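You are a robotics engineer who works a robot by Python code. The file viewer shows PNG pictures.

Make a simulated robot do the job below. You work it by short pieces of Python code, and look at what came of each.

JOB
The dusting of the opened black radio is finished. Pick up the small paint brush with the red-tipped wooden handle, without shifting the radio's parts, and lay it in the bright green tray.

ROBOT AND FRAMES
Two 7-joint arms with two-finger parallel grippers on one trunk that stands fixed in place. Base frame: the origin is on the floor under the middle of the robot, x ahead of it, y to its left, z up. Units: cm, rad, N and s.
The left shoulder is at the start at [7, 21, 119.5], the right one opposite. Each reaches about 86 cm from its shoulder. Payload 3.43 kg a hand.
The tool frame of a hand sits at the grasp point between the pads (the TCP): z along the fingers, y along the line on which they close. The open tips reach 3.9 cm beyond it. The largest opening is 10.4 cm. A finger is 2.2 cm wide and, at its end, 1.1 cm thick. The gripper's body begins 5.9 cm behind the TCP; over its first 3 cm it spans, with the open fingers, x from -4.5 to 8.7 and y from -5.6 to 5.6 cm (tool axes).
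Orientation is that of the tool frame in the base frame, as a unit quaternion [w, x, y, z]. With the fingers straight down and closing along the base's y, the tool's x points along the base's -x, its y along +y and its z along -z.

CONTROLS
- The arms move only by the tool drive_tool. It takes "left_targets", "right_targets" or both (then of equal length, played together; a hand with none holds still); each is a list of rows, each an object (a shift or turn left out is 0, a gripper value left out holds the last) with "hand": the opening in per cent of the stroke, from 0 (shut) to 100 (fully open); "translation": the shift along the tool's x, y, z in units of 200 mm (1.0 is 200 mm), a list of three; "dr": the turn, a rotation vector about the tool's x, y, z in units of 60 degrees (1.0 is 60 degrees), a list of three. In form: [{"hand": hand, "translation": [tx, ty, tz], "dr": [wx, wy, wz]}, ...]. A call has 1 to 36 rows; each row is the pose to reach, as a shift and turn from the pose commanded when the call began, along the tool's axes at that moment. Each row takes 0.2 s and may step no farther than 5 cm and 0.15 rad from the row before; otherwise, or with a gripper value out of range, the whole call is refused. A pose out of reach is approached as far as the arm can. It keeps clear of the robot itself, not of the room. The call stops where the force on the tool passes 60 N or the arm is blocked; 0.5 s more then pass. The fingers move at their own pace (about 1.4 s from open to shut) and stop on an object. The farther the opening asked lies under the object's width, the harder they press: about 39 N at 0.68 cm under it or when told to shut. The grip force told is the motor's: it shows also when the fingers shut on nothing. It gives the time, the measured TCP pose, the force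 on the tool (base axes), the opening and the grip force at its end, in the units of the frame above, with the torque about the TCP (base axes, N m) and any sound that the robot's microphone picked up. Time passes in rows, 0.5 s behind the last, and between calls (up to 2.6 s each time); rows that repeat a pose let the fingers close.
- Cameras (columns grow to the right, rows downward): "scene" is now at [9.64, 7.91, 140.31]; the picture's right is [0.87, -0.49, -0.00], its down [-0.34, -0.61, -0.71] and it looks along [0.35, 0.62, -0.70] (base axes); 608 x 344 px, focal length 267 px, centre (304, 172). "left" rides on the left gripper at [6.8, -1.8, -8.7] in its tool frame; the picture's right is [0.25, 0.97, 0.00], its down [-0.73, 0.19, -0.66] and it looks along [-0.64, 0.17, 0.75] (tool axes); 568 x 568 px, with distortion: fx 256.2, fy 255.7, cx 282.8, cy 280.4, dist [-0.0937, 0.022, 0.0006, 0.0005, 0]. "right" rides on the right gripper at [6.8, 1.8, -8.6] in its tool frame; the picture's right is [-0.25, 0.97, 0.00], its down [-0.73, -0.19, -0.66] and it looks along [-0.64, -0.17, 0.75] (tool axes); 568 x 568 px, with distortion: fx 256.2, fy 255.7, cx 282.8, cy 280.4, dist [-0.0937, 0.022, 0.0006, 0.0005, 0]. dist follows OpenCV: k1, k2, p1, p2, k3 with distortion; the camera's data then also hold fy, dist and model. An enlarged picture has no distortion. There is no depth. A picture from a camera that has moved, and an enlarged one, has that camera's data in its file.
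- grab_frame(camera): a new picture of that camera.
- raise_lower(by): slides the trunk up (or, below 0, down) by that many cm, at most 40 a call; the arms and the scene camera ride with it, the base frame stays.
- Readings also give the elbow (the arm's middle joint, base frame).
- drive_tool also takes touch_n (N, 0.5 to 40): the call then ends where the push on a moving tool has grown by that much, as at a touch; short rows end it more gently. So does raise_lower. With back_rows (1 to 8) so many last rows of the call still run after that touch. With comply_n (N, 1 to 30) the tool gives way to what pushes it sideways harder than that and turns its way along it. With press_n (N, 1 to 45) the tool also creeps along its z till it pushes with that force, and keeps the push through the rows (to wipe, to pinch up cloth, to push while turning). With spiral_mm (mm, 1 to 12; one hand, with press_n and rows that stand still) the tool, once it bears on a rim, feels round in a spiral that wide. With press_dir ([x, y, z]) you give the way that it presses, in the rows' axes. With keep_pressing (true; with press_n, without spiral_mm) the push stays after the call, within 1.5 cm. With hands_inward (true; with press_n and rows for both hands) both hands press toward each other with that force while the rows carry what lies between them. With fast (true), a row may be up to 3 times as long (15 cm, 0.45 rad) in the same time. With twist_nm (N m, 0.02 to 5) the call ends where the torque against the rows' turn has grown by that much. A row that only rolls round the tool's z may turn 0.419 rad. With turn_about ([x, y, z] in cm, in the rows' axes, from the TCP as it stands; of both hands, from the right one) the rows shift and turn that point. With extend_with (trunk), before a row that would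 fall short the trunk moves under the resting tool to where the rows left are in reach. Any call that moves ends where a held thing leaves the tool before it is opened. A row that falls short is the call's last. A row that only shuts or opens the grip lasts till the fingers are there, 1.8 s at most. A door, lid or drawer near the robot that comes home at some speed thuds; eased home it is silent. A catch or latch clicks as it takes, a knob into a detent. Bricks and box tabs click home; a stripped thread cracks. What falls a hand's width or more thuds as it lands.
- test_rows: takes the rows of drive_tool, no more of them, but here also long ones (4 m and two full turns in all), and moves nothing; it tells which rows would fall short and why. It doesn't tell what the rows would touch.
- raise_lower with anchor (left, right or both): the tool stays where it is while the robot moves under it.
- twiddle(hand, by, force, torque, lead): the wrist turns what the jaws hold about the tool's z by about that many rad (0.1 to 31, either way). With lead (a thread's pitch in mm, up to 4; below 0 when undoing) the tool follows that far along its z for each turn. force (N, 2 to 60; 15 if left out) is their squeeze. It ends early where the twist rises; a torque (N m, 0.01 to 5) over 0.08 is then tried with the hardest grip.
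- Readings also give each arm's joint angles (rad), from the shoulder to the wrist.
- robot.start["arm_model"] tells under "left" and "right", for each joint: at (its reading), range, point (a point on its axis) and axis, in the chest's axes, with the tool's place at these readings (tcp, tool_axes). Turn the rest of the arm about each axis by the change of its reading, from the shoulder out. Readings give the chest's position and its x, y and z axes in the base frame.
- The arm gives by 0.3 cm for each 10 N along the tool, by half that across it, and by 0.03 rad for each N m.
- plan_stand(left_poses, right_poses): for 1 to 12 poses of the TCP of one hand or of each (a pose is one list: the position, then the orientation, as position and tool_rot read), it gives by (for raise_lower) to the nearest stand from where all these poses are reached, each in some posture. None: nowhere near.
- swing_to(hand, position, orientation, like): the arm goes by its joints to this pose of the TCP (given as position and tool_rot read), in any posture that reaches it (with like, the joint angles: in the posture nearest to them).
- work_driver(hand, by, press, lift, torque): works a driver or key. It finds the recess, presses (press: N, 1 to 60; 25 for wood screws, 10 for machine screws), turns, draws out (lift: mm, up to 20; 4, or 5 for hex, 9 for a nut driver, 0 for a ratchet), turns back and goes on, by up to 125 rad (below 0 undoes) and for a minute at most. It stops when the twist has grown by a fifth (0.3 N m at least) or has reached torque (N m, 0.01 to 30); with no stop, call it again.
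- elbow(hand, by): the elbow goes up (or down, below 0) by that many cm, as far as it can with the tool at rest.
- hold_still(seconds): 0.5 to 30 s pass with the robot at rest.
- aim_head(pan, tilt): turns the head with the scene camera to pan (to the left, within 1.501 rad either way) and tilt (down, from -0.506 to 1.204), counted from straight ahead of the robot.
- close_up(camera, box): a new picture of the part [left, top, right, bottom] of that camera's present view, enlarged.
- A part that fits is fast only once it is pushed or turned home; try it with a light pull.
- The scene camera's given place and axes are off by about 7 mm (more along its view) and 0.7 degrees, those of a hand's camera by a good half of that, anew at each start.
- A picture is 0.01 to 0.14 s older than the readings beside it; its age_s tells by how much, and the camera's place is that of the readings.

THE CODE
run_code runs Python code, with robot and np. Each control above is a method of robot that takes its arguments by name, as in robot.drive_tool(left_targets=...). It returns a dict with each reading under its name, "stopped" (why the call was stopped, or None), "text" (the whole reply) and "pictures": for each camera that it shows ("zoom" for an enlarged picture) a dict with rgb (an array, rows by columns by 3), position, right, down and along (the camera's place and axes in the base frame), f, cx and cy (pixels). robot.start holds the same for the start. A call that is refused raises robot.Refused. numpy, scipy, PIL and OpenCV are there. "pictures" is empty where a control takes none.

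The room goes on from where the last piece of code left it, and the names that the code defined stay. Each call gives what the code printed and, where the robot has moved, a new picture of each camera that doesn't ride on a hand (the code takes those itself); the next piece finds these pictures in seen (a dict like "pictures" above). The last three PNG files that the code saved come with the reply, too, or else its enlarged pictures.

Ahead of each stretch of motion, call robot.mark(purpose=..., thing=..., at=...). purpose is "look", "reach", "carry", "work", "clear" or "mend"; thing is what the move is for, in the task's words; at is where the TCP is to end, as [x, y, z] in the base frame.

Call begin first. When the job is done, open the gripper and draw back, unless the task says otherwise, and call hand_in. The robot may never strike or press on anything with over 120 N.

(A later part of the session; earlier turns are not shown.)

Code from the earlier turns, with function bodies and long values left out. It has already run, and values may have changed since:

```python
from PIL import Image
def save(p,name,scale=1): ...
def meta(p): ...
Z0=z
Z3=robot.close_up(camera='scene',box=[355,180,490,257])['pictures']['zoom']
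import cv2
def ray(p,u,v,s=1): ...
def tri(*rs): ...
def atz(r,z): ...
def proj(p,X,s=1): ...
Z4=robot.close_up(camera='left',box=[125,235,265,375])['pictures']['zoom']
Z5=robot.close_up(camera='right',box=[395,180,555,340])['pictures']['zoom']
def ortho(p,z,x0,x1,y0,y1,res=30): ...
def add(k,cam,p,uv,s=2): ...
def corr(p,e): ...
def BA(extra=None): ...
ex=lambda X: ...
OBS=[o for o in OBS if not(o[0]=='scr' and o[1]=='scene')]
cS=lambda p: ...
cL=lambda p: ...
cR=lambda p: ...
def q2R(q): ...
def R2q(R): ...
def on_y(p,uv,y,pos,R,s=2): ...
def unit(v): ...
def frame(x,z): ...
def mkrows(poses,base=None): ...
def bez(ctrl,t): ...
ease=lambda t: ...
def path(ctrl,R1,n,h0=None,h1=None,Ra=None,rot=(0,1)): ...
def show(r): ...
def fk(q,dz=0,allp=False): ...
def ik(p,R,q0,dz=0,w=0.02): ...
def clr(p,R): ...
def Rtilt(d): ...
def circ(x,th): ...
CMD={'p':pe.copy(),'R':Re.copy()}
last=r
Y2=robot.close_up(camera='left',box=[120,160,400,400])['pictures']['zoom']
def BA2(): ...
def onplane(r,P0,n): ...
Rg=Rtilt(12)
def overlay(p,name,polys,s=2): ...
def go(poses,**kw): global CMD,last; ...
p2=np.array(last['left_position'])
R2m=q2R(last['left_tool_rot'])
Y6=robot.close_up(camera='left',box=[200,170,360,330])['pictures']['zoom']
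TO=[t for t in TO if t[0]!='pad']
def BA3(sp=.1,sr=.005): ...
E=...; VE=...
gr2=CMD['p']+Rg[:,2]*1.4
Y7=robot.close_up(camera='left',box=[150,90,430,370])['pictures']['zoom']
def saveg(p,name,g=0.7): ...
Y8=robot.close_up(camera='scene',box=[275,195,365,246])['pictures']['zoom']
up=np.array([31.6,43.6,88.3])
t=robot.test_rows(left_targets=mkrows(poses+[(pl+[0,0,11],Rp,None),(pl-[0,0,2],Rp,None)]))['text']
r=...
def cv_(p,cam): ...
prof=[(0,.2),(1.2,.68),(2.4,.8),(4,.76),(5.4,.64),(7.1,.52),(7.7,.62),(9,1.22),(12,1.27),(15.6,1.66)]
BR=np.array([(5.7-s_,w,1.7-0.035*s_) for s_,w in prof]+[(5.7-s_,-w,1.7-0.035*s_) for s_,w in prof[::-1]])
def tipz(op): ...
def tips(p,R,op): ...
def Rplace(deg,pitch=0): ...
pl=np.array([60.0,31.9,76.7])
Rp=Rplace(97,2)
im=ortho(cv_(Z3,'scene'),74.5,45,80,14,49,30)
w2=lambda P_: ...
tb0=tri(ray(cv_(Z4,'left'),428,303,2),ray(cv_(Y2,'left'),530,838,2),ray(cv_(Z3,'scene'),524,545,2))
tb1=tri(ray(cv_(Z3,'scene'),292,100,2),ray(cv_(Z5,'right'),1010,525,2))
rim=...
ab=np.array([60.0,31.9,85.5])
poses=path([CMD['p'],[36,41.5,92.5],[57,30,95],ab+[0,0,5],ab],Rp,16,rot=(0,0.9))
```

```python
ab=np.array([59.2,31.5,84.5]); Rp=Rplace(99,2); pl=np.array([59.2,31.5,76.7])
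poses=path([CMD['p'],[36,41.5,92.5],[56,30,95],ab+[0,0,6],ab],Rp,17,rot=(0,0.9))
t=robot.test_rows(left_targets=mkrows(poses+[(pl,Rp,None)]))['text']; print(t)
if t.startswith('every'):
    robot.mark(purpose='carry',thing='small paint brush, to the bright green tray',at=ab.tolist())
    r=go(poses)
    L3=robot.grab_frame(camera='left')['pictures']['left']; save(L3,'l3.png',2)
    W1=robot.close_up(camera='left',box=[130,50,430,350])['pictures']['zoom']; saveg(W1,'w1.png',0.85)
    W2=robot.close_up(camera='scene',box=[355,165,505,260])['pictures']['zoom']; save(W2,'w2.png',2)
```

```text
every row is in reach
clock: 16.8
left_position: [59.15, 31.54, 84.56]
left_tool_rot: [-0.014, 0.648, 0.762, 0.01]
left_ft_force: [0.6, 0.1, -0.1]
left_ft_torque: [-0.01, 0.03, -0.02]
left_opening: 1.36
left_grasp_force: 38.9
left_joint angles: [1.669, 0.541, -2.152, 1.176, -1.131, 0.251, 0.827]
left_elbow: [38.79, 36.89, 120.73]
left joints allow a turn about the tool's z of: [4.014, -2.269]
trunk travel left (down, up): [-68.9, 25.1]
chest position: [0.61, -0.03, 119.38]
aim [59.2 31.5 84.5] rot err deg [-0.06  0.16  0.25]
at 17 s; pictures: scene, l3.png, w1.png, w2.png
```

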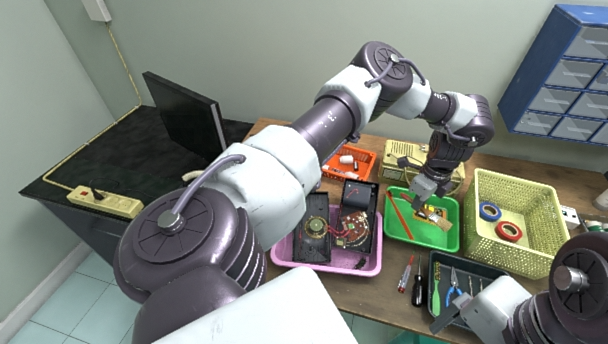

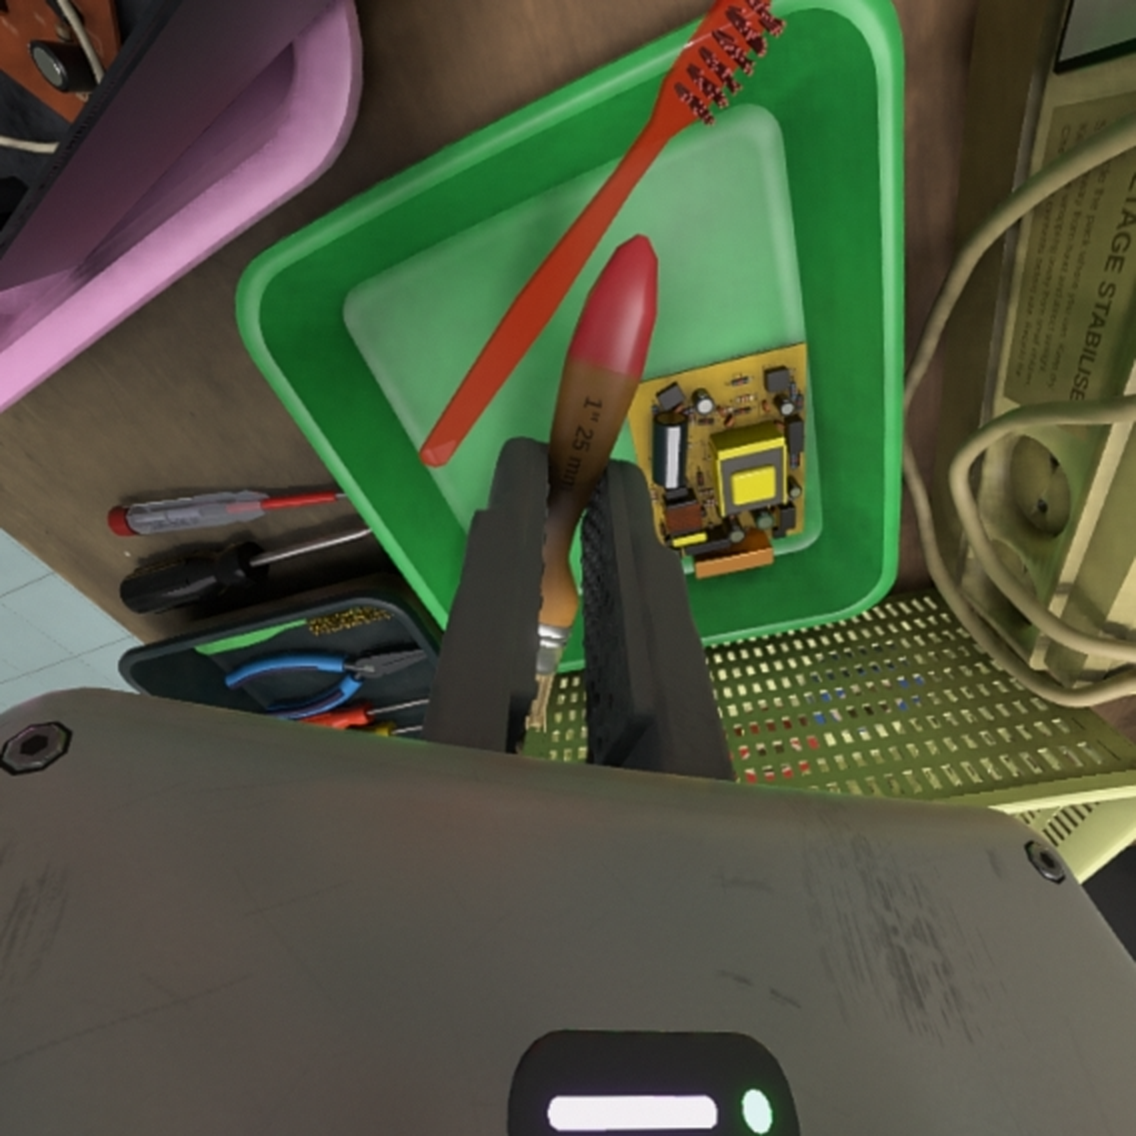

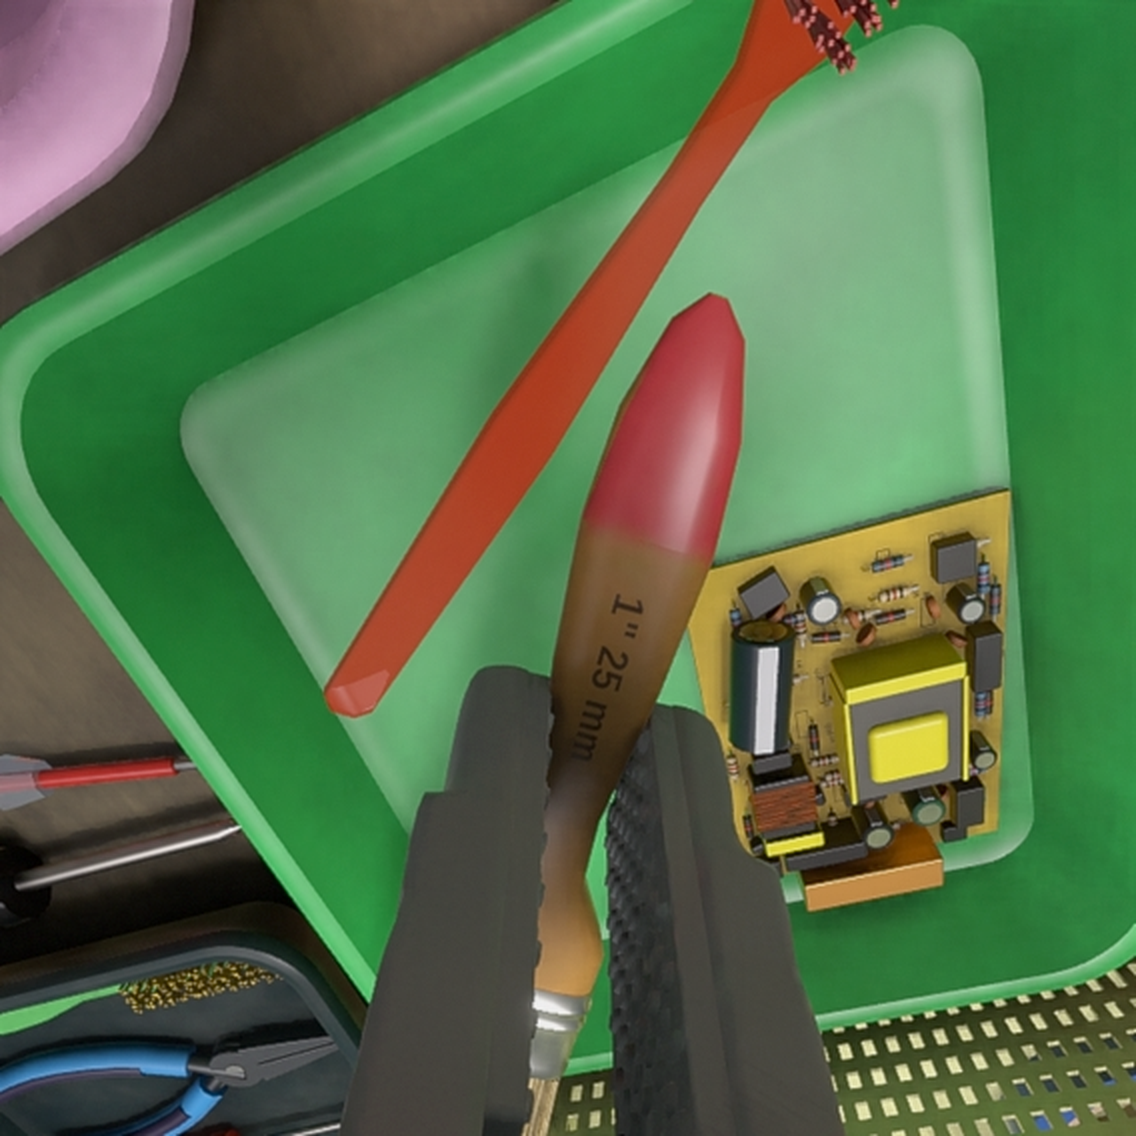

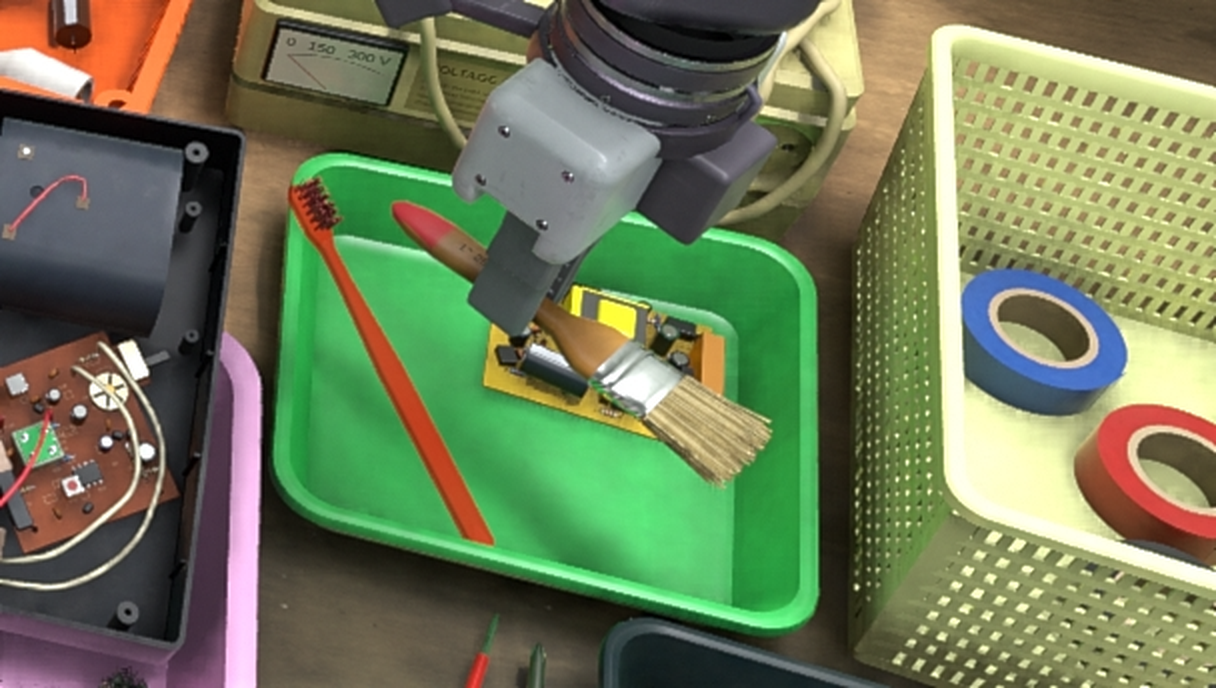

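```python
p4=np.array(last['left_position']);R4m=q2R(last['left_tool_rot'])
for k,uv in {'pcb_fl':(1008,491),'hs1':(808,910),'hs2':(943,884),'trafo':(910,752),'cap1':(823,608),'tb_end':(350,706)}.items(): add(k,'left',W1,uv)
add('cap1','scene',Z3,(573,274)); add('cap1','left',Z4,(680,606))
add('tb_end','left',Z4,(428,303)); add('tb_end','left',Y2,(530,838))
for nm,sx,uv in (('b1',1,(505,131)),('b1',-1,(568,176)),('b2',1,(481,178)),('b2',-1,(542,224))): TO.append((nm,[sx,1,1],'scene',W2,uv,p4,R4m,.002))
E,VE,X=BA3(.12,.005)
for k in ('s1','s3','pcb_nl','pcb_nr','pcb_fl','cap1','tb_end','trafo','hs1','hs2'): print(k,X[k])
print('brush tip tool',R4m.T@(tri(ray(cv_(W1,'left'),716,294,2),ray(corr(W2,E['scene']),393,206,2))[0]-p4))
print('bristle corners tool',[R4m.T@(onplane(ray(corr(W2,E['scene']),*uv,2),p4+R4m[:,2]*1.15,R4m[:,2])-p4) for uv in ((773,424),(722,487))])
tb1=tri(ray(cv_(Z3,'scene'),292,100,2),ray(cv_(Z5,'right'),1010,525,2))[0]; tb0=X['tb_end']
td=unit(tb1-tb0); tn_=unit(np.cross(np.cross(td,[0,0,1]),td))
TB=np.array([onplane(ray(cv_(W1,'left'),*uv,2),tb0,tn_) for uv in ((326,690),(490,420),(655,190),(735,70),(772,102),(690,235),(555,455),(375,710))]); print(TB)
def plan_img(pl,Rp,op=2.0,zf=74.45):
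    ims=[]
    for p in (cv_(Z3,'scene'),cv_(L3,'left')):
        im=ortho(p,zf,50,68,17,44,40)
        w2=lambda P_:np.stack([(P_[:,0]-50)*40,(44-P_[:,1])*40],1).round().astype(np.int32)
        for P_ in [pl+BR@Rp.T]+tips(pl,Rp,op): cv2.polylines(im,[w2(P_)],True,(0,0,255),2)
        cv2.polylines(im,[w2(TB)],True,(255,255,0),2)
        for e_ in (NE,RE): cv2.polylines(im,[w2(np.array([e_[0],e_[0]+unit(e_[1]-e_[0])*18]))],False,(255,0,255),1)
        ims.append(im)
    Image.fromarray(np.hstack(ims)).save('o0.png')
NE=np.array([atz(ray(cv_(W1,'left'),*uv,2),74.7) for uv in ((187,462),(405,830))]); RE=np.array([atz(ray(cv_(Z3,'scene'),*uv,2),74.7) for uv in ((838,300),(831,610))]); print(NE,RE)
plan_img(pl,Rp)
```

```text
rms 0.5991868299129107 max 3.2355032785643836 ('scr', 'right')
tool res [0.13 0.23 0.18 0.03 0.22 0.36 0.32 0.36 0.29 0.27 0.13 0.25 0.23 0.13
 0.28 0.15 0.67 0.69 1.79 0.65 0.87 0.97 0.78] pad [1.07 0.11 3.87 2.52]
[  9.6   7.9 140.3] [ 0.02 -0.01 -0.03] [ 0.03 -0.05 -0.02]
[ 21.4  38.6 111.8] [-0.02 -0.03  0.01] [ 0.14 -0.18 -0.07]
[22.4 45.8 90.9] [-0.05 -0.02  0.17] [-0.03 -0.02  0.11]
[ 24.    3.5 113.1] [-0.01 -0.03 -0.06] [0.01 0.06 0.07]
[24.9 45.3 97.8] [ 0.06  0.04 -0.  ] [ 0.15 -0.02  0.13]
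[56.4 37.6 93.3] [-0.02 -0.03 -0.11] [ 0.06  0.03 -0.24]
s1 [29.36 25.23 74.09]
s3 [47.51 28.71 74.1 ]
pcb_nl [61.22 32.3  74.48]
pcb_nr [66.75 25.49 74.49]
pcb_fl [66.29 36.48 74.81]
cap1 [63.98 33.13 75.5 ]
tb_end [55.54 26.4  74.66]
trafo [67.27 31.34 76.29]
hs1 [67.82 26.45 76.23]
hs2 [70.39 28.58 76.25]
brush tip tool [ 5.65 -0.05  2.15]
bristle corners tool [array([-9.27,  1.77,  1.15]), array([-9.57, -2.  ,  1.15])]
[[54.93 26.6  74.68]
 [56.43 33.84 76.5 ]
 [57.54 37.78 77.5 ]
 [57.9  39.28 77.88]
 [58.5  39.21 77.89]
 [58.24 37.52 77.47]
 [57.67 33.79 76.55]
 [56.11 26.59 74.73]]
[[51.26 30.32 74.7 ]
 [57.77 23.53 74.7 ]] [[71.75 28.33 74.7 ]
 [62.02 20.42 74.7 ]]
at 17 s; pictures: o0.png
```

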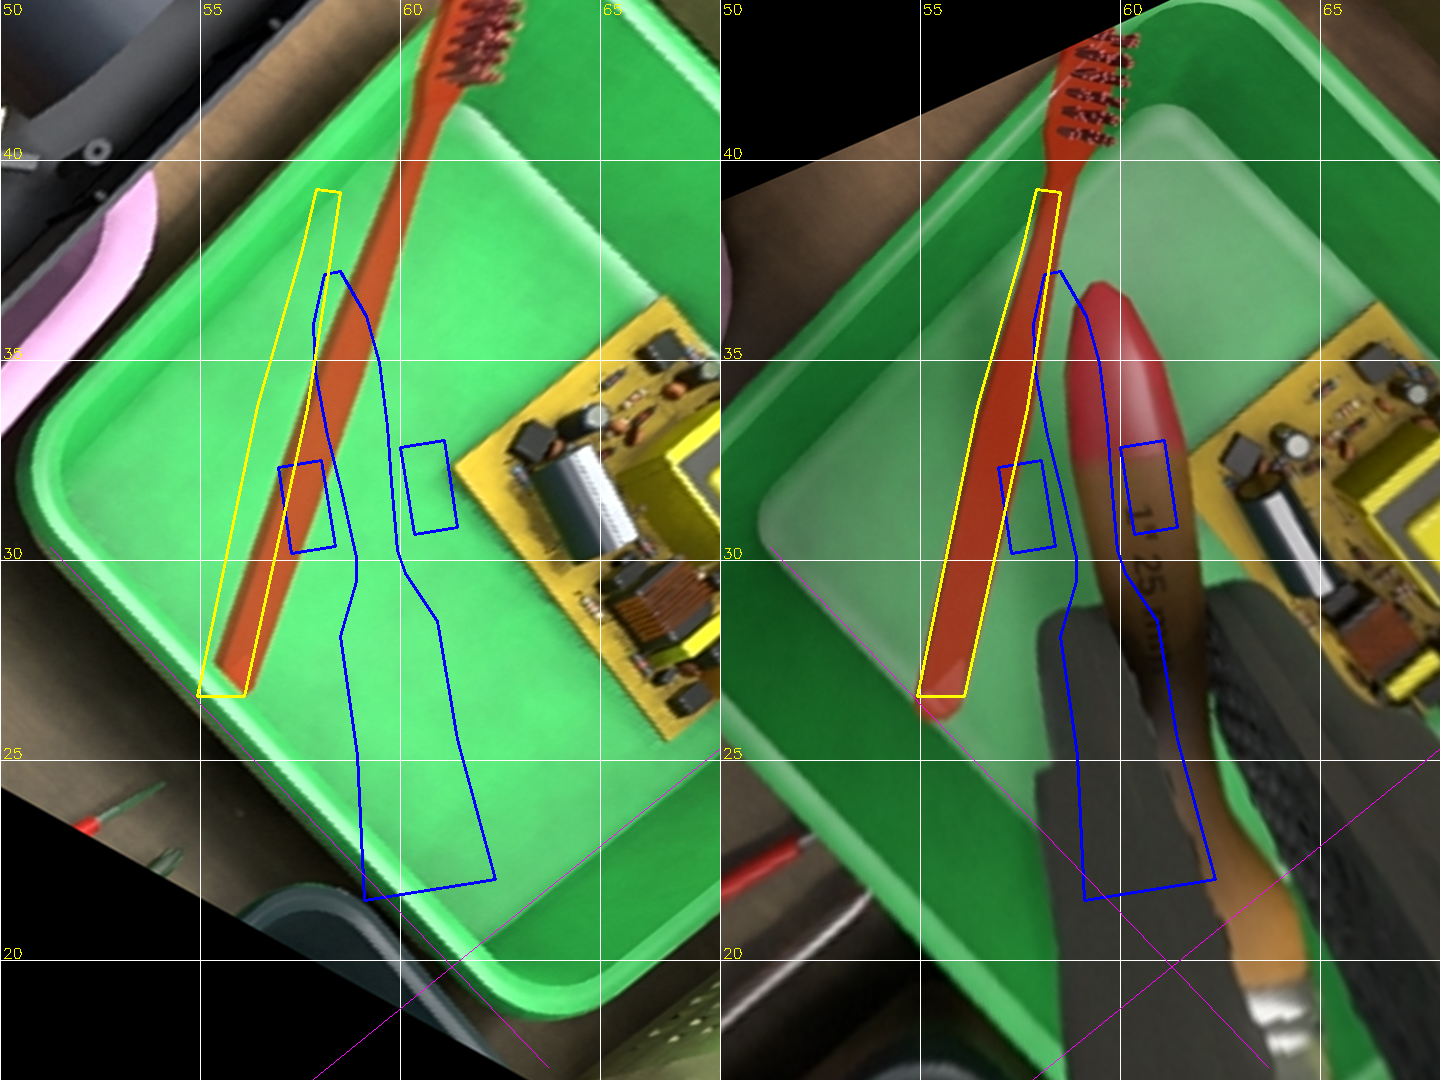

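```python
def on_x(p,uv,x,pos,R,s=2):
    o,d=ray(p,*uv,s); o=R.T@(o-pos); d=R.T@d; return o+d*(x-o[0])/d[0]
pc=corr(Y6,E['left'])
for uv in ((300,297),(250,305),(222,345),(168,525),(103,540),(30,745),(900,441),(965,465),(995,525),(1035,680),(1070,730),(1120,750)):
    q=on_x(pc,uv,1.07,p2,R2m); print(uv,'thick',round(abs(q[1])-3.07/2,2),'above tip',round(2.52-q[2],2))
pl=np.array([59.95,31.85,76.85]); Rp=Rplace(97.5,4.5)
plan_img(pl,Rp,1.9)
```

```text
(300, 297) thick 0.76 above tip -0.06
(250, 305) thick 1.06 above tip 0.22
(222, 345) thick 1.15 above tip 0.83
(168, 525) thick 1.11 above tip 2.93
(103, 540) thick 1.41 above tip 3.2
(30, 745) thick 1.39 above tip 4.91
(900, 441) thick 0.52 above tip -0.07
(965, 465) thick 1.0 above tip 0.06
(995, 525) thick 1.09 above tip 0.82
(1035, 680) thick 1.03 above tip 2.59
(1070, 730) thick 1.16 above tip 3.03
(1120, 750) thick 1.46 above tip 3.12
at 17 s; pictures: o0.png
```

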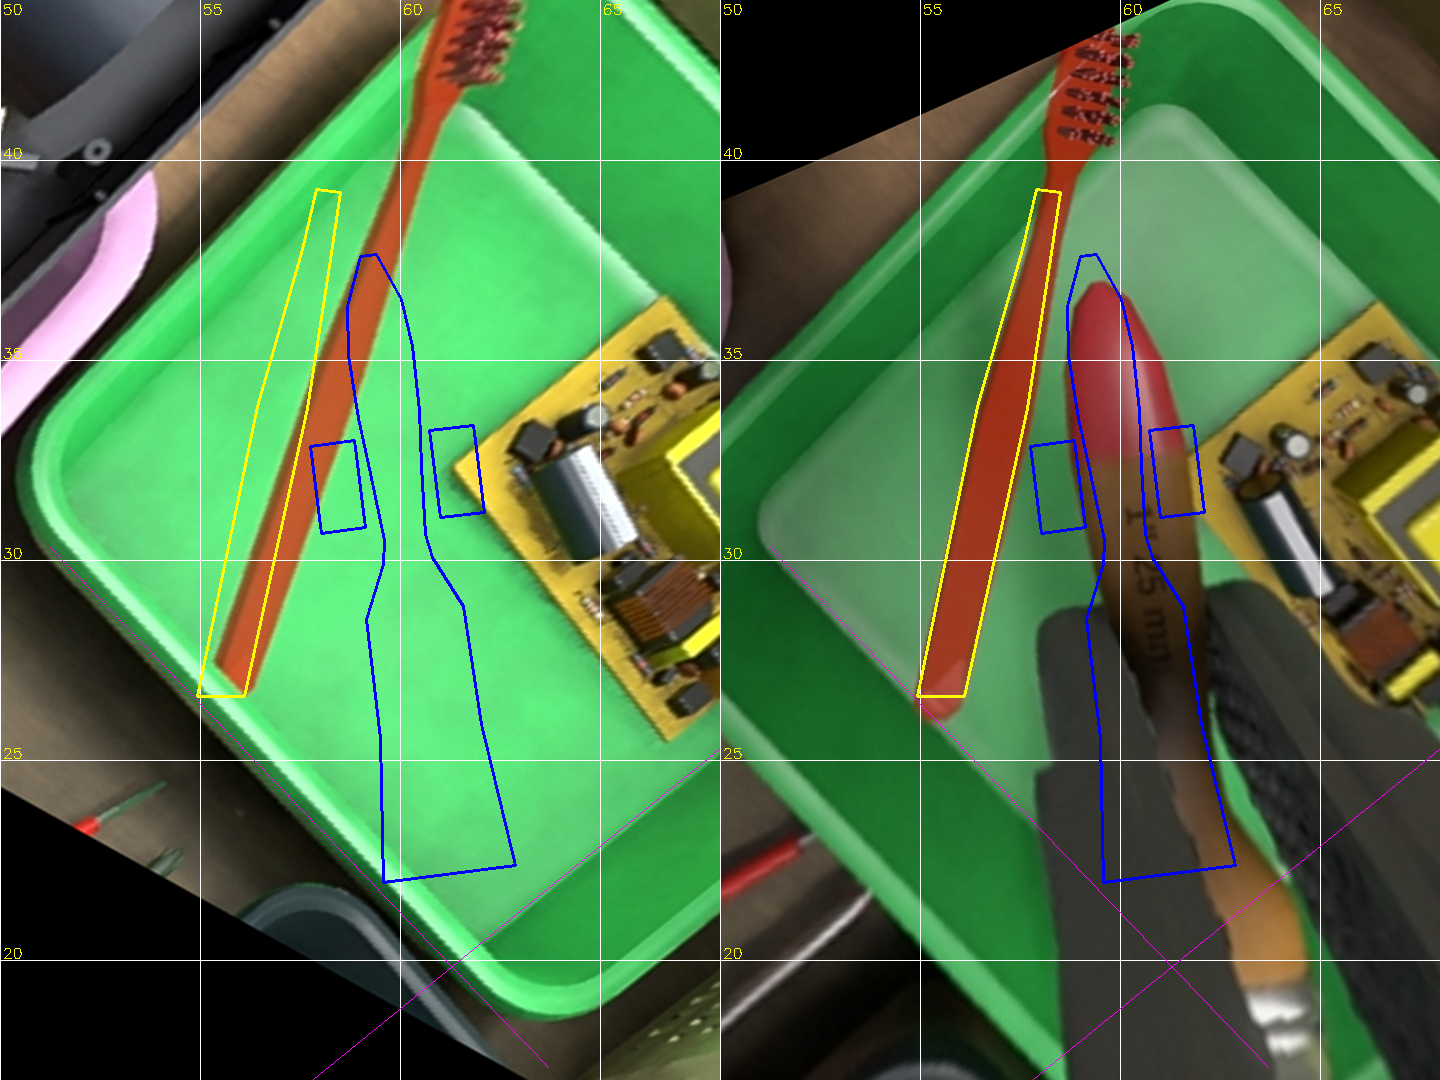

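```python
pl=np.array([59.98,31.92,76.85]); Rp=Rplace(98.3,4.5); near=pl+[0,0,0.85]
robot.mark(purpose='carry',thing='small paint brush, into the bright green tray',at=pl.tolist())
poses=path([CMD['p'],near+[0,0,4.5],near+[0,0,3],near+[0,0,1.5],near],Rp,10,rot=(0,0.6))
r=go(poses,touch_n=3)
L4=robot.grab_frame(camera='left')['pictures']['left']; saveg(L4,'l4.png',0.85)
W3=robot.close_up(camera='left',box=[170,90,430,350])['pictures']['zoom']; saveg(W3,'w3.png',0.85)
W4=robot.close_up(camera='scene',box=[365,185,485,253])['pictures']['zoom']; save(W4,'w4.png',2)
```

```text
clock: 20.6
left_position: [60.07, 31.9, 77.71]
left_tool_rot: [-0.029, 0.653, 0.756, 0.026]
left_ft_force: [0.1, 0.5, 0.0]
left_ft_torque: [0.03, 0.04, 0.02]
left_opening: 1.36
left_grasp_force: 38.8
left_joint angles: [1.517, 0.447, -2.187, 0.976, -1.047, 0.237, 0.766]
left_elbow: [40.09, 33.89, 115.92]
left joints allow a turn about the tool's z of: [4.014, -2.618]
trunk travel left (down, up): [-68.9, 25.1]
chest position: [0.6, -0.04, 119.38]
aim [59.98 31.92 77.7 ] rot err deg [-0.02 -0.09  0.06]
at 21 s; pictures: scene, l4.png, w3.png, w4.png
```

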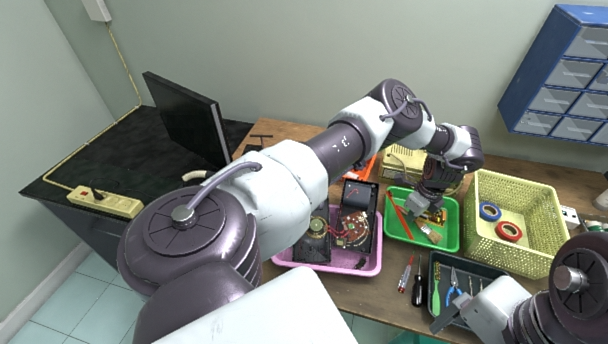

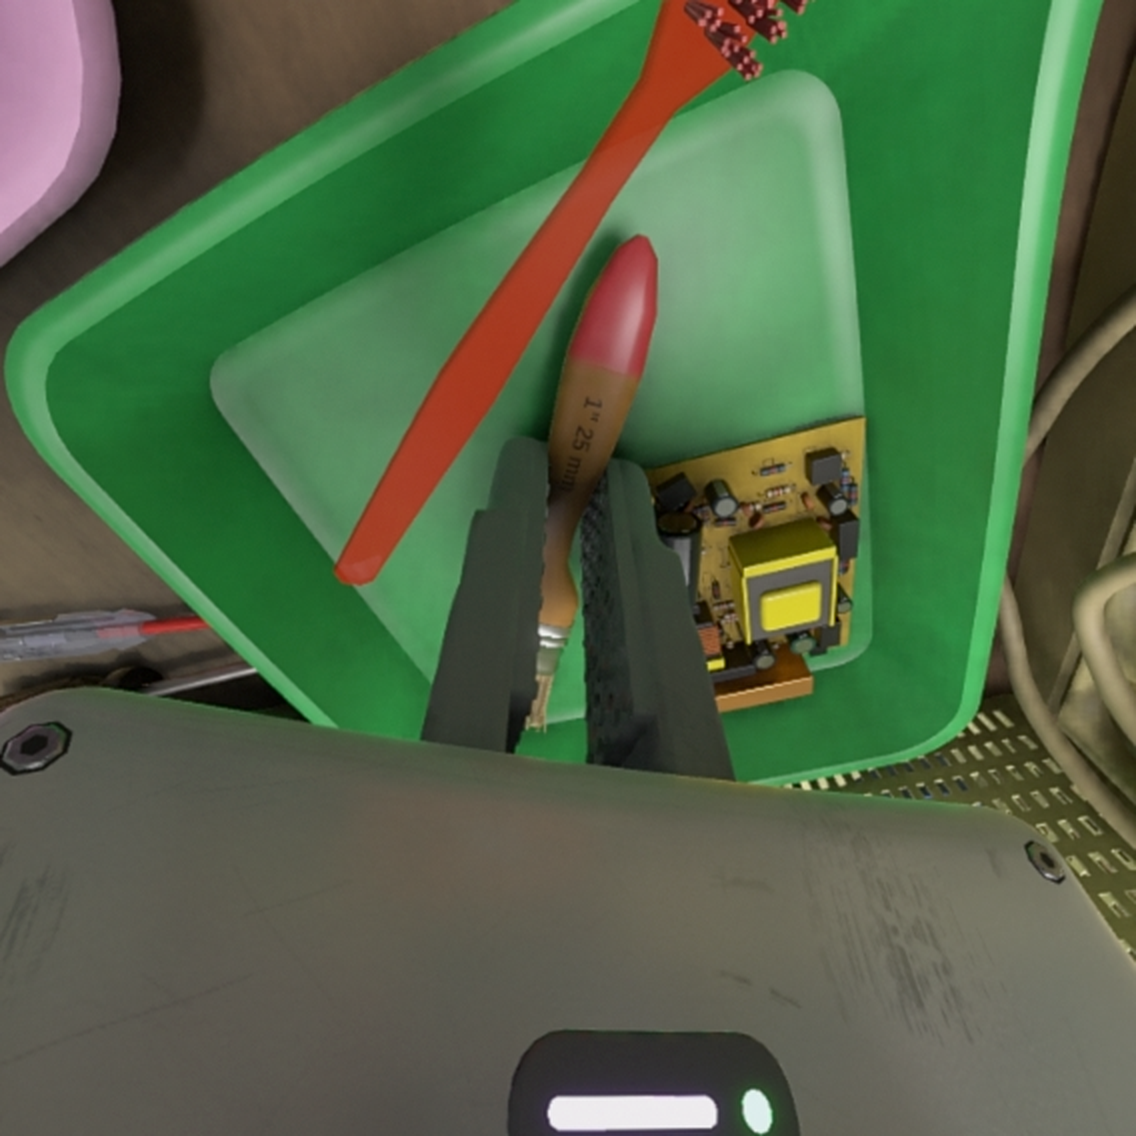

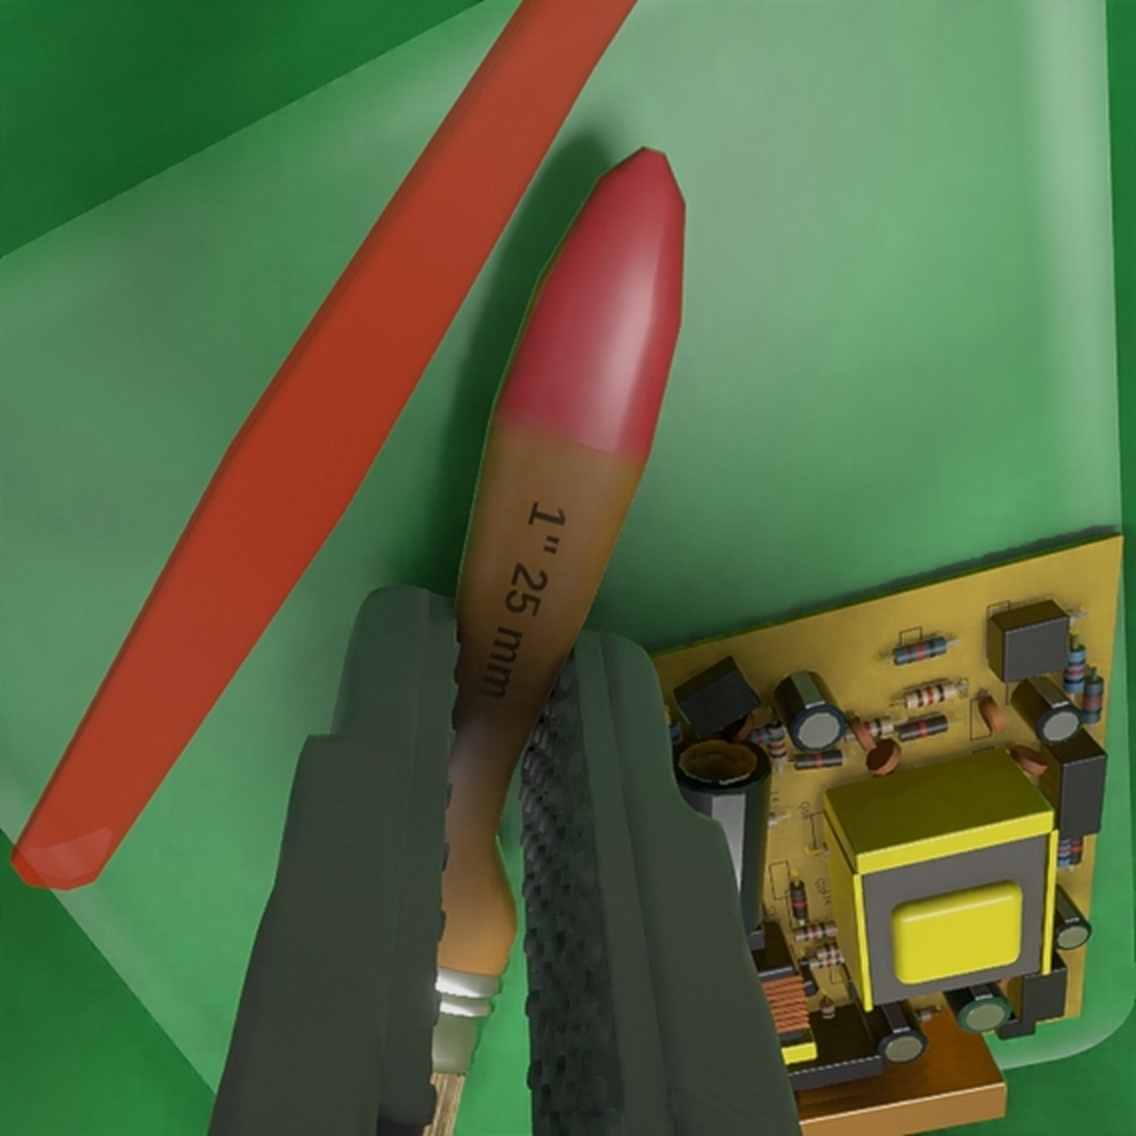

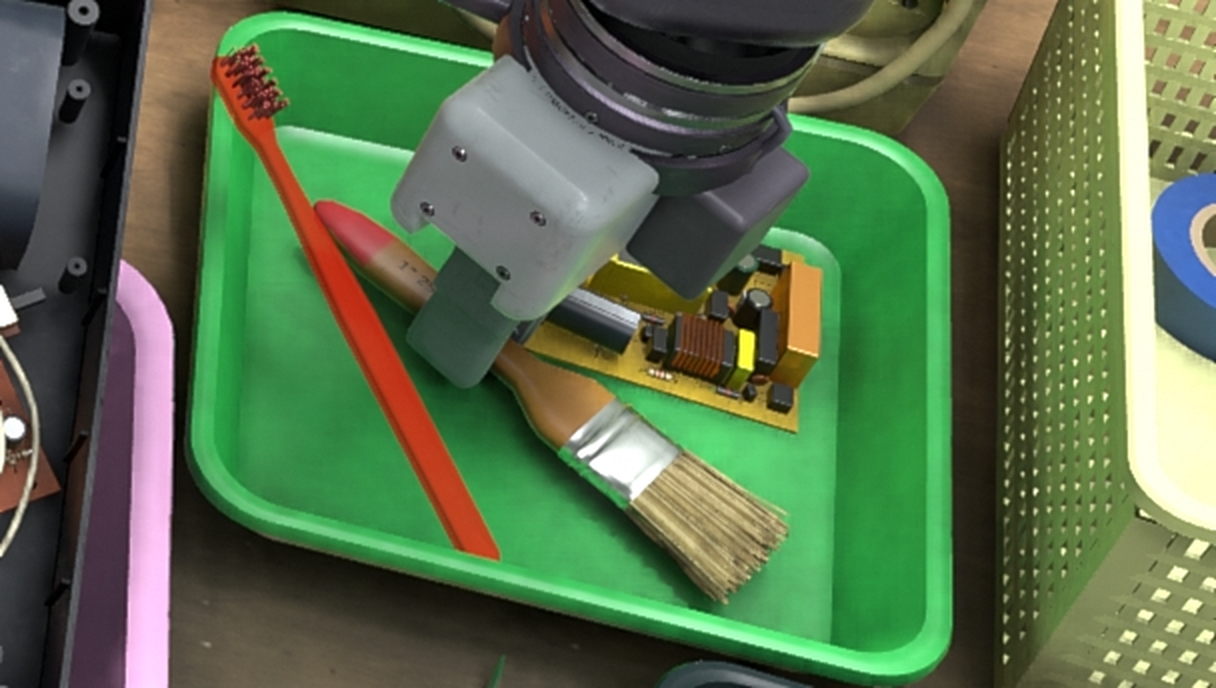

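```python
p5=np.array(last['left_position']);R5m=q2R(last['left_tool_rot'])
pc=corr(W3,E['left'])
for k,uv in {'pcb_fl':(1121,536),'cap1':(817,727),'tb_end':(58,872),'hs2':(1004,1113)}.items():
    o=[x for x in OBS if x[0]==k and x[2] is W1][0]
    print(k,X[k],proj(pc,X[k],2)[0],uv)
print('toothbrush edge in tool',[R5m.T@(onplane(ray(pc,*uv,2),tb0,tn_)-p5) for uv in ((335,525),(290,590),(240,665))])
end=np.array([59.85,31.92,76.55])
zs=[77.45,77.25,77.1,76.98,76.88,76.79,76.71,76.63,76.55]
poses=[(np.array([59.98+(end[0]-59.98)*min(1,(i+1)/3),31.92,z]),Rp,None) for i,z in enumerate(zs)]
robot.mark(purpose='carry',thing='small paint brush, onto the floor of the bright green tray',at=[59.85,31.92,76.8])
r=go(poses,touch_n=1.8)
W5=robot.close_up(camera='left',box=[170,90,430,350])['pictures']['zoom']; saveg(W5,'w5.png',0.85)
W6=robot.close_up(camera='scene',box=[365,185,485,253])['pictures']['zoom']; save(W6,'w6.png',2)
```

```text
pcb_fl [66.29 36.48 74.81] [1126.48  516.84] (1121, 536)
cap1 [63.98 33.13 75.5 ] [817.59 710.06] (817, 727)
tb_end [55.54 26.4  74.66] [ 53.59 860.17] (58, 872)
hs2 [70.39 28.58 76.25] [1008.71 1105.14] (1004, 1113)
toothbrush edge in tool [array([ 1.71, -2.12,  1.39]), array([ 0.79, -2.47,  1.56]), array([-0.43, -2.91,  1.78])]
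clock: 22.6
left_position: [59.82, 31.95, 76.92]
left_tool_rot: [-0.028, 0.653, 0.756, 0.026]
left_ft_force: [-0.2, -0.4, 1.6]
left_ft_torque: [-0.05, -0.01, 0.02]
left_opening: 1.36
left_grasp_force: 38.8
left_joint angles: [1.499, 0.449, -2.183, 0.974, -1.033, 0.229, 0.766]
left_elbow: [39.78, 34.18, 115.36]
left joints allow a turn about the tool's z of: [4.014, -2.618]
trunk travel left (down, up): [-68.9, 25.1]
chest position: [0.58, -0.06, 119.38]
stopped in row 8 (left hand): the force on the tool changed by as much as was asked; the commanded pose now lies on the row's line, as far along as the tool got
aim [59.85 31.92 76.55] rot err deg [-0.1  -0.17  0.06]
at 23 s; pictures: scene, w5.png, w6.png
```

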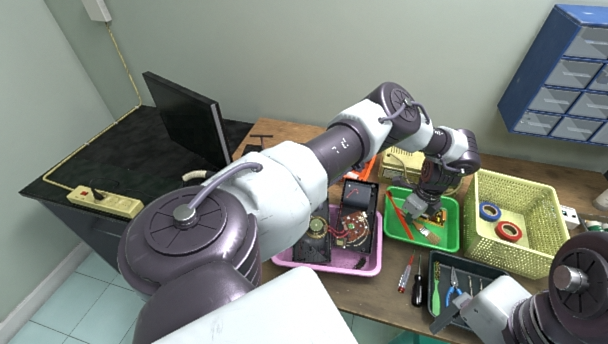

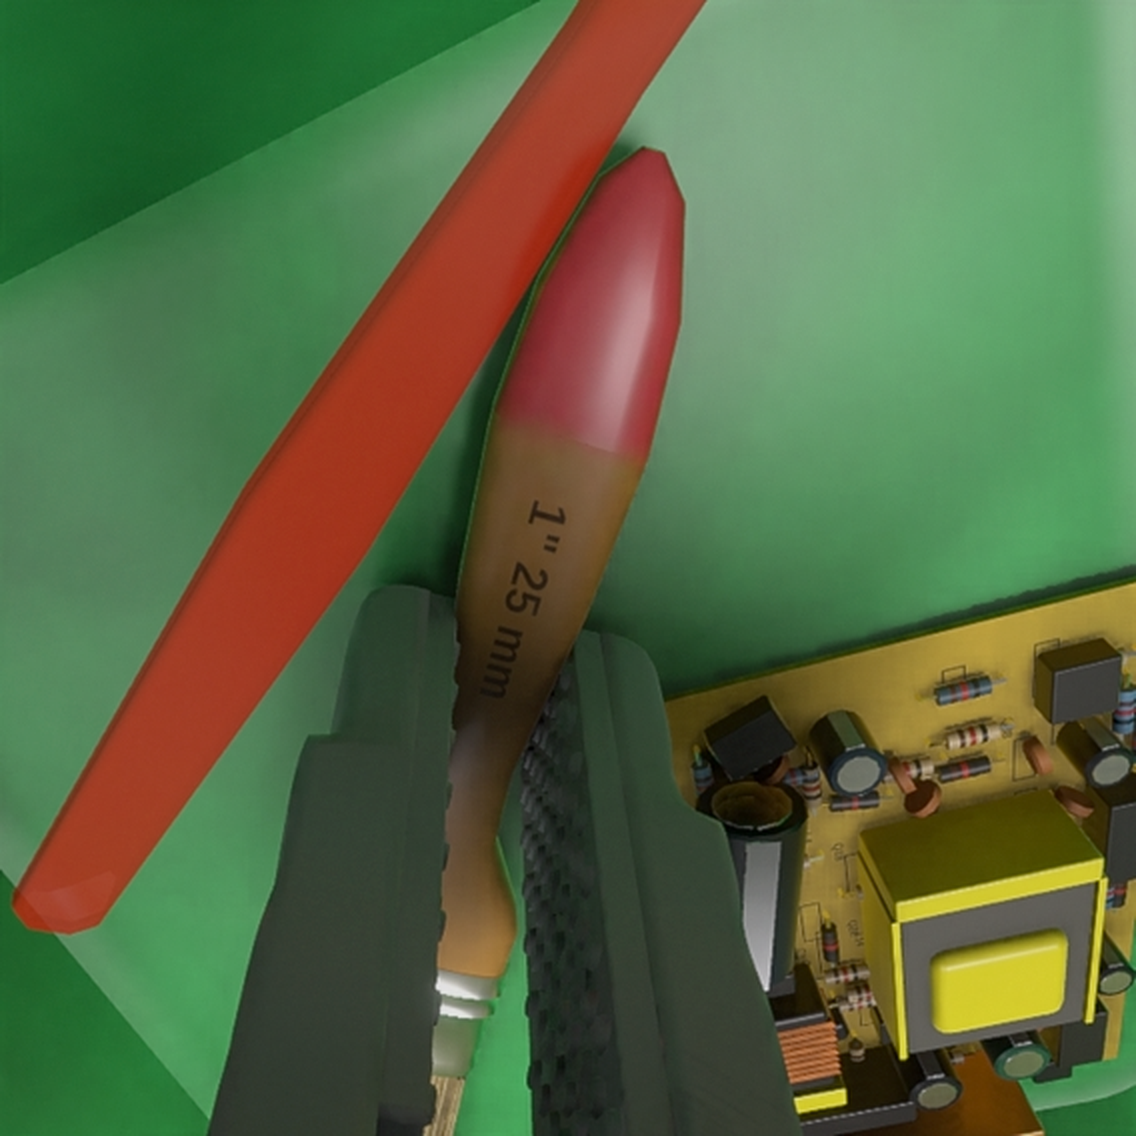

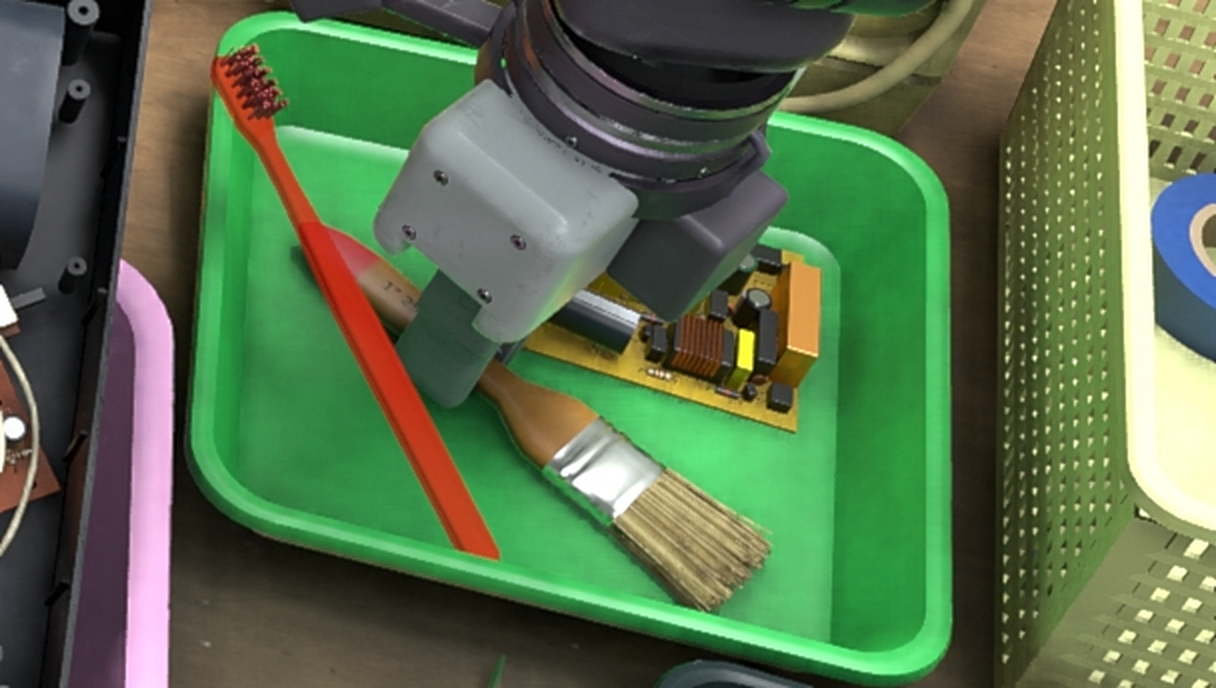

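```python
rel=CMD['p']+np.array([0.12,0,0.06]); Rr=CMD['R']
robot.mark(purpose='clear',thing='small paint brush in the bright green tray',at=[59.0,32.0,93.0])
r=go([(rel,Rr,18.5),(rel,Rr,18.5)])
W7=robot.close_up(camera='left',box=[170,90,430,350])['pictures']['zoom']; saveg(W7,'w7.png',0.85)
W8=robot.close_up(camera='scene',box=[365,185,485,253])['pictures']['zoom']; save(W8,'w8.png',2)
```

```text
clock: 23.3
left_position: [60.02, 31.94, 76.96]
left_tool_rot: [-0.028, 0.653, 0.756, 0.025]
left_ft_force: [-0.2, -0.1, 1.2]
left_ft_torque: [0.01, -0.02, -0.02]
left_opening: 1.89
left_grasp_force: 0.0
left_joint angles: [1.499, 0.445, -2.185, 0.963, -1.035, 0.237, 0.761]
left_elbow: [39.96, 34.05, 115.16]
left joints allow a turn about the tool's z of: [4.014, -2.618]
trunk travel left (down, up): [-68.9, 25.1]
chest position: [0.57, -0.05, 119.38]
aim [59.94 31.95 76.98] rot err deg [-0.09  0.07  0.  ]
at 23 s; pictures: scene, w7.png, w8.png
```

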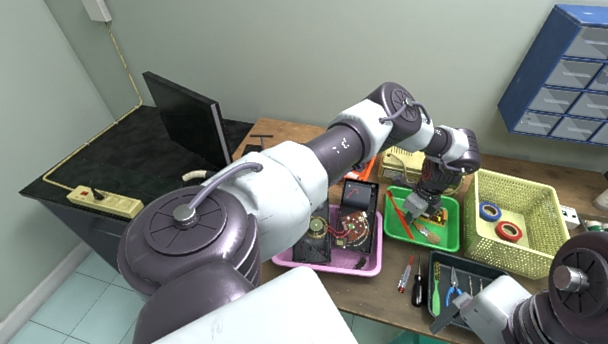

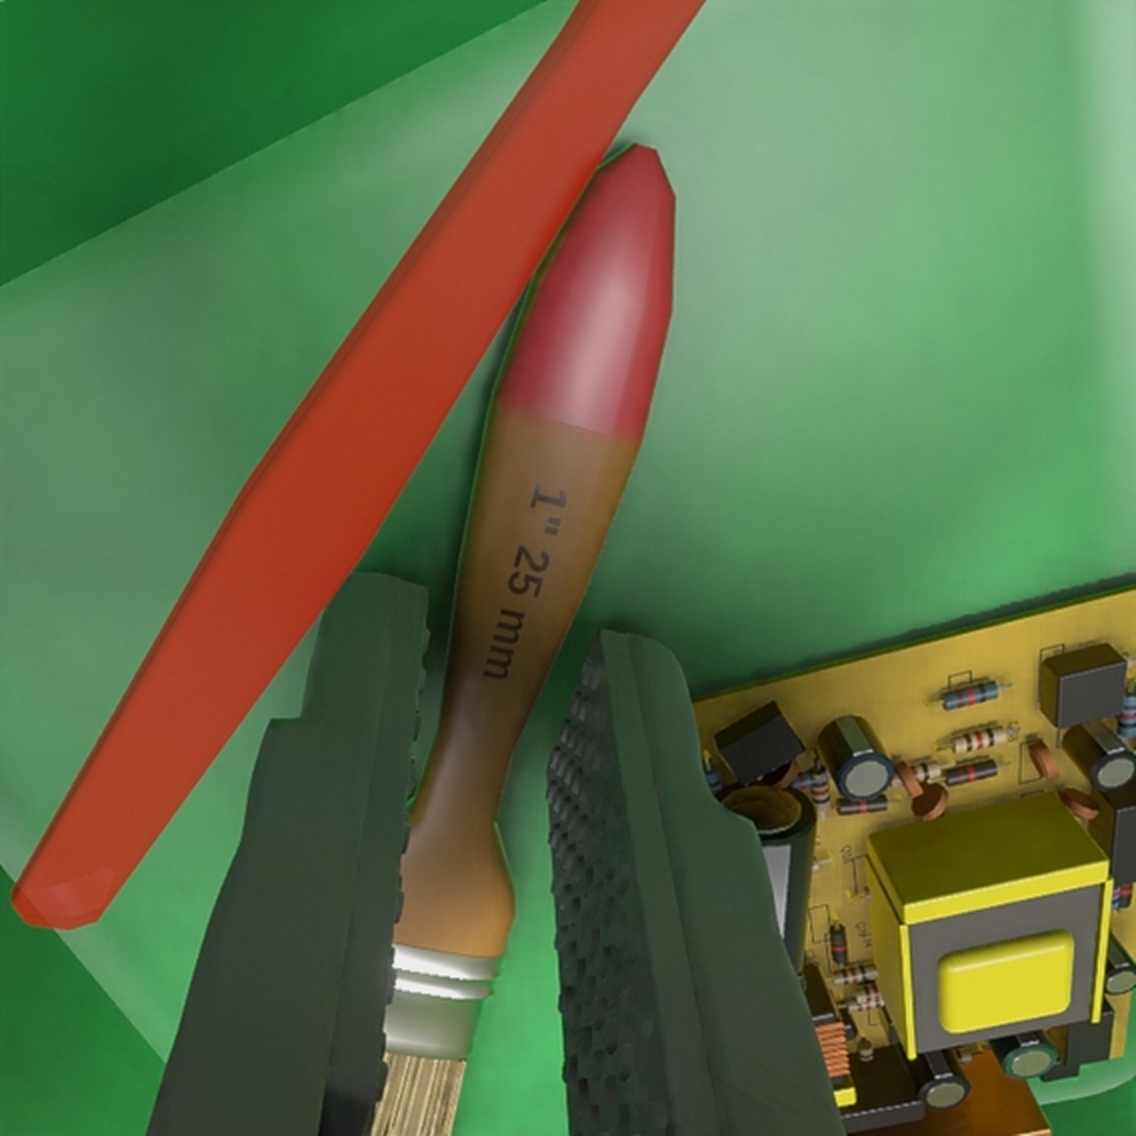

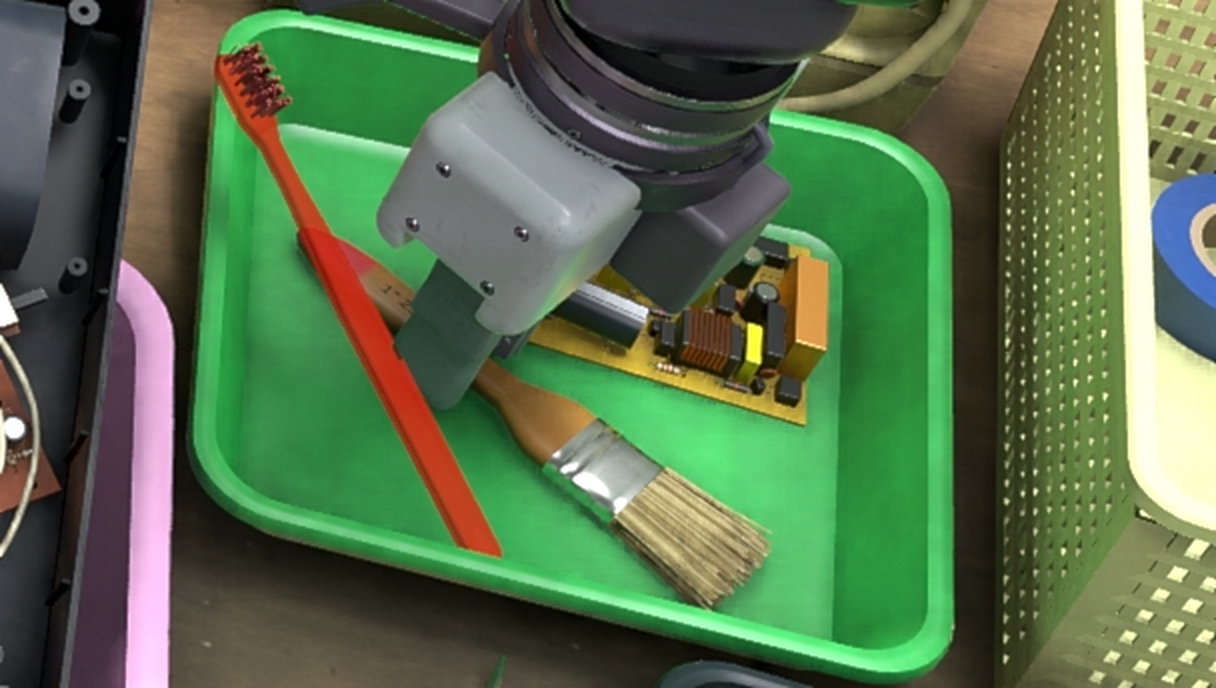

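```python
out=np.array([56.5,32.0,95.0]); s0=CMD['p'].copy()
poses=path([s0,s0+[0.1,0,6],s0+[0.2,0,10],s0+[0,0,14],out],Rplace(98.3,2),13,rot=(0.5,1))
poses=[(p,R,float(np.clip(18.5+(p[2]-83.5)*9,18.5,100))) for p,R,h in poses]
t=robot.test_rows(left_targets=mkrows(poses))['text']; print(t)
if t.startswith('every'):
    robot.mark(purpose='clear',thing='small paint brush in the bright green tray',at=out.tolist())
    r=go(poses)
    F1=robot.close_up(camera='scene',box=[265,165,475,290])['pictures']['zoom']
    Image.fromarray(np.vstack([Z0['rgb'],F1['rgb']]).astype(np.uint8)).resize((1216,1376),Image.LANCZOS).save('f1.png')
    L5=robot.grab_frame(camera='left')['pictures']['left']; save(L5,'l5.png',2)
    F2=robot.close_up(camera='scene',box=[355,180,490,257])['pictures']['zoom']; save(F2,'f2.png',2)
```

```text
every row is in reach
clock: 26.4
left_position: [56.67, 32.01, 95.06]
left_tool_rot: [-0.014, 0.653, 0.757, 0.009]
left_ft_force: [0.8, 0.3, -0.1]
left_ft_torque: [-0.04, 0.01, 0.02]
left_opening: 10.41
left_grasp_force: 0.1
left_joint angles: [1.916, 0.637, -2.147, 1.417, -1.279, 0.304, 0.888]
left_elbow: [35.91, 40.05, 127.98]
left joints allow a turn about the tool's z of: [4.014, -2.094]
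trunk travel left (down, up): [-68.9, 25.1]
chest position: [0.57, -0.02, 119.37]
aim [56.5 32.  95. ] rot err deg [-0.15  0.25  0.14]
at 26 s; pictures: scene, f1.png, l5.png, f2.png
```

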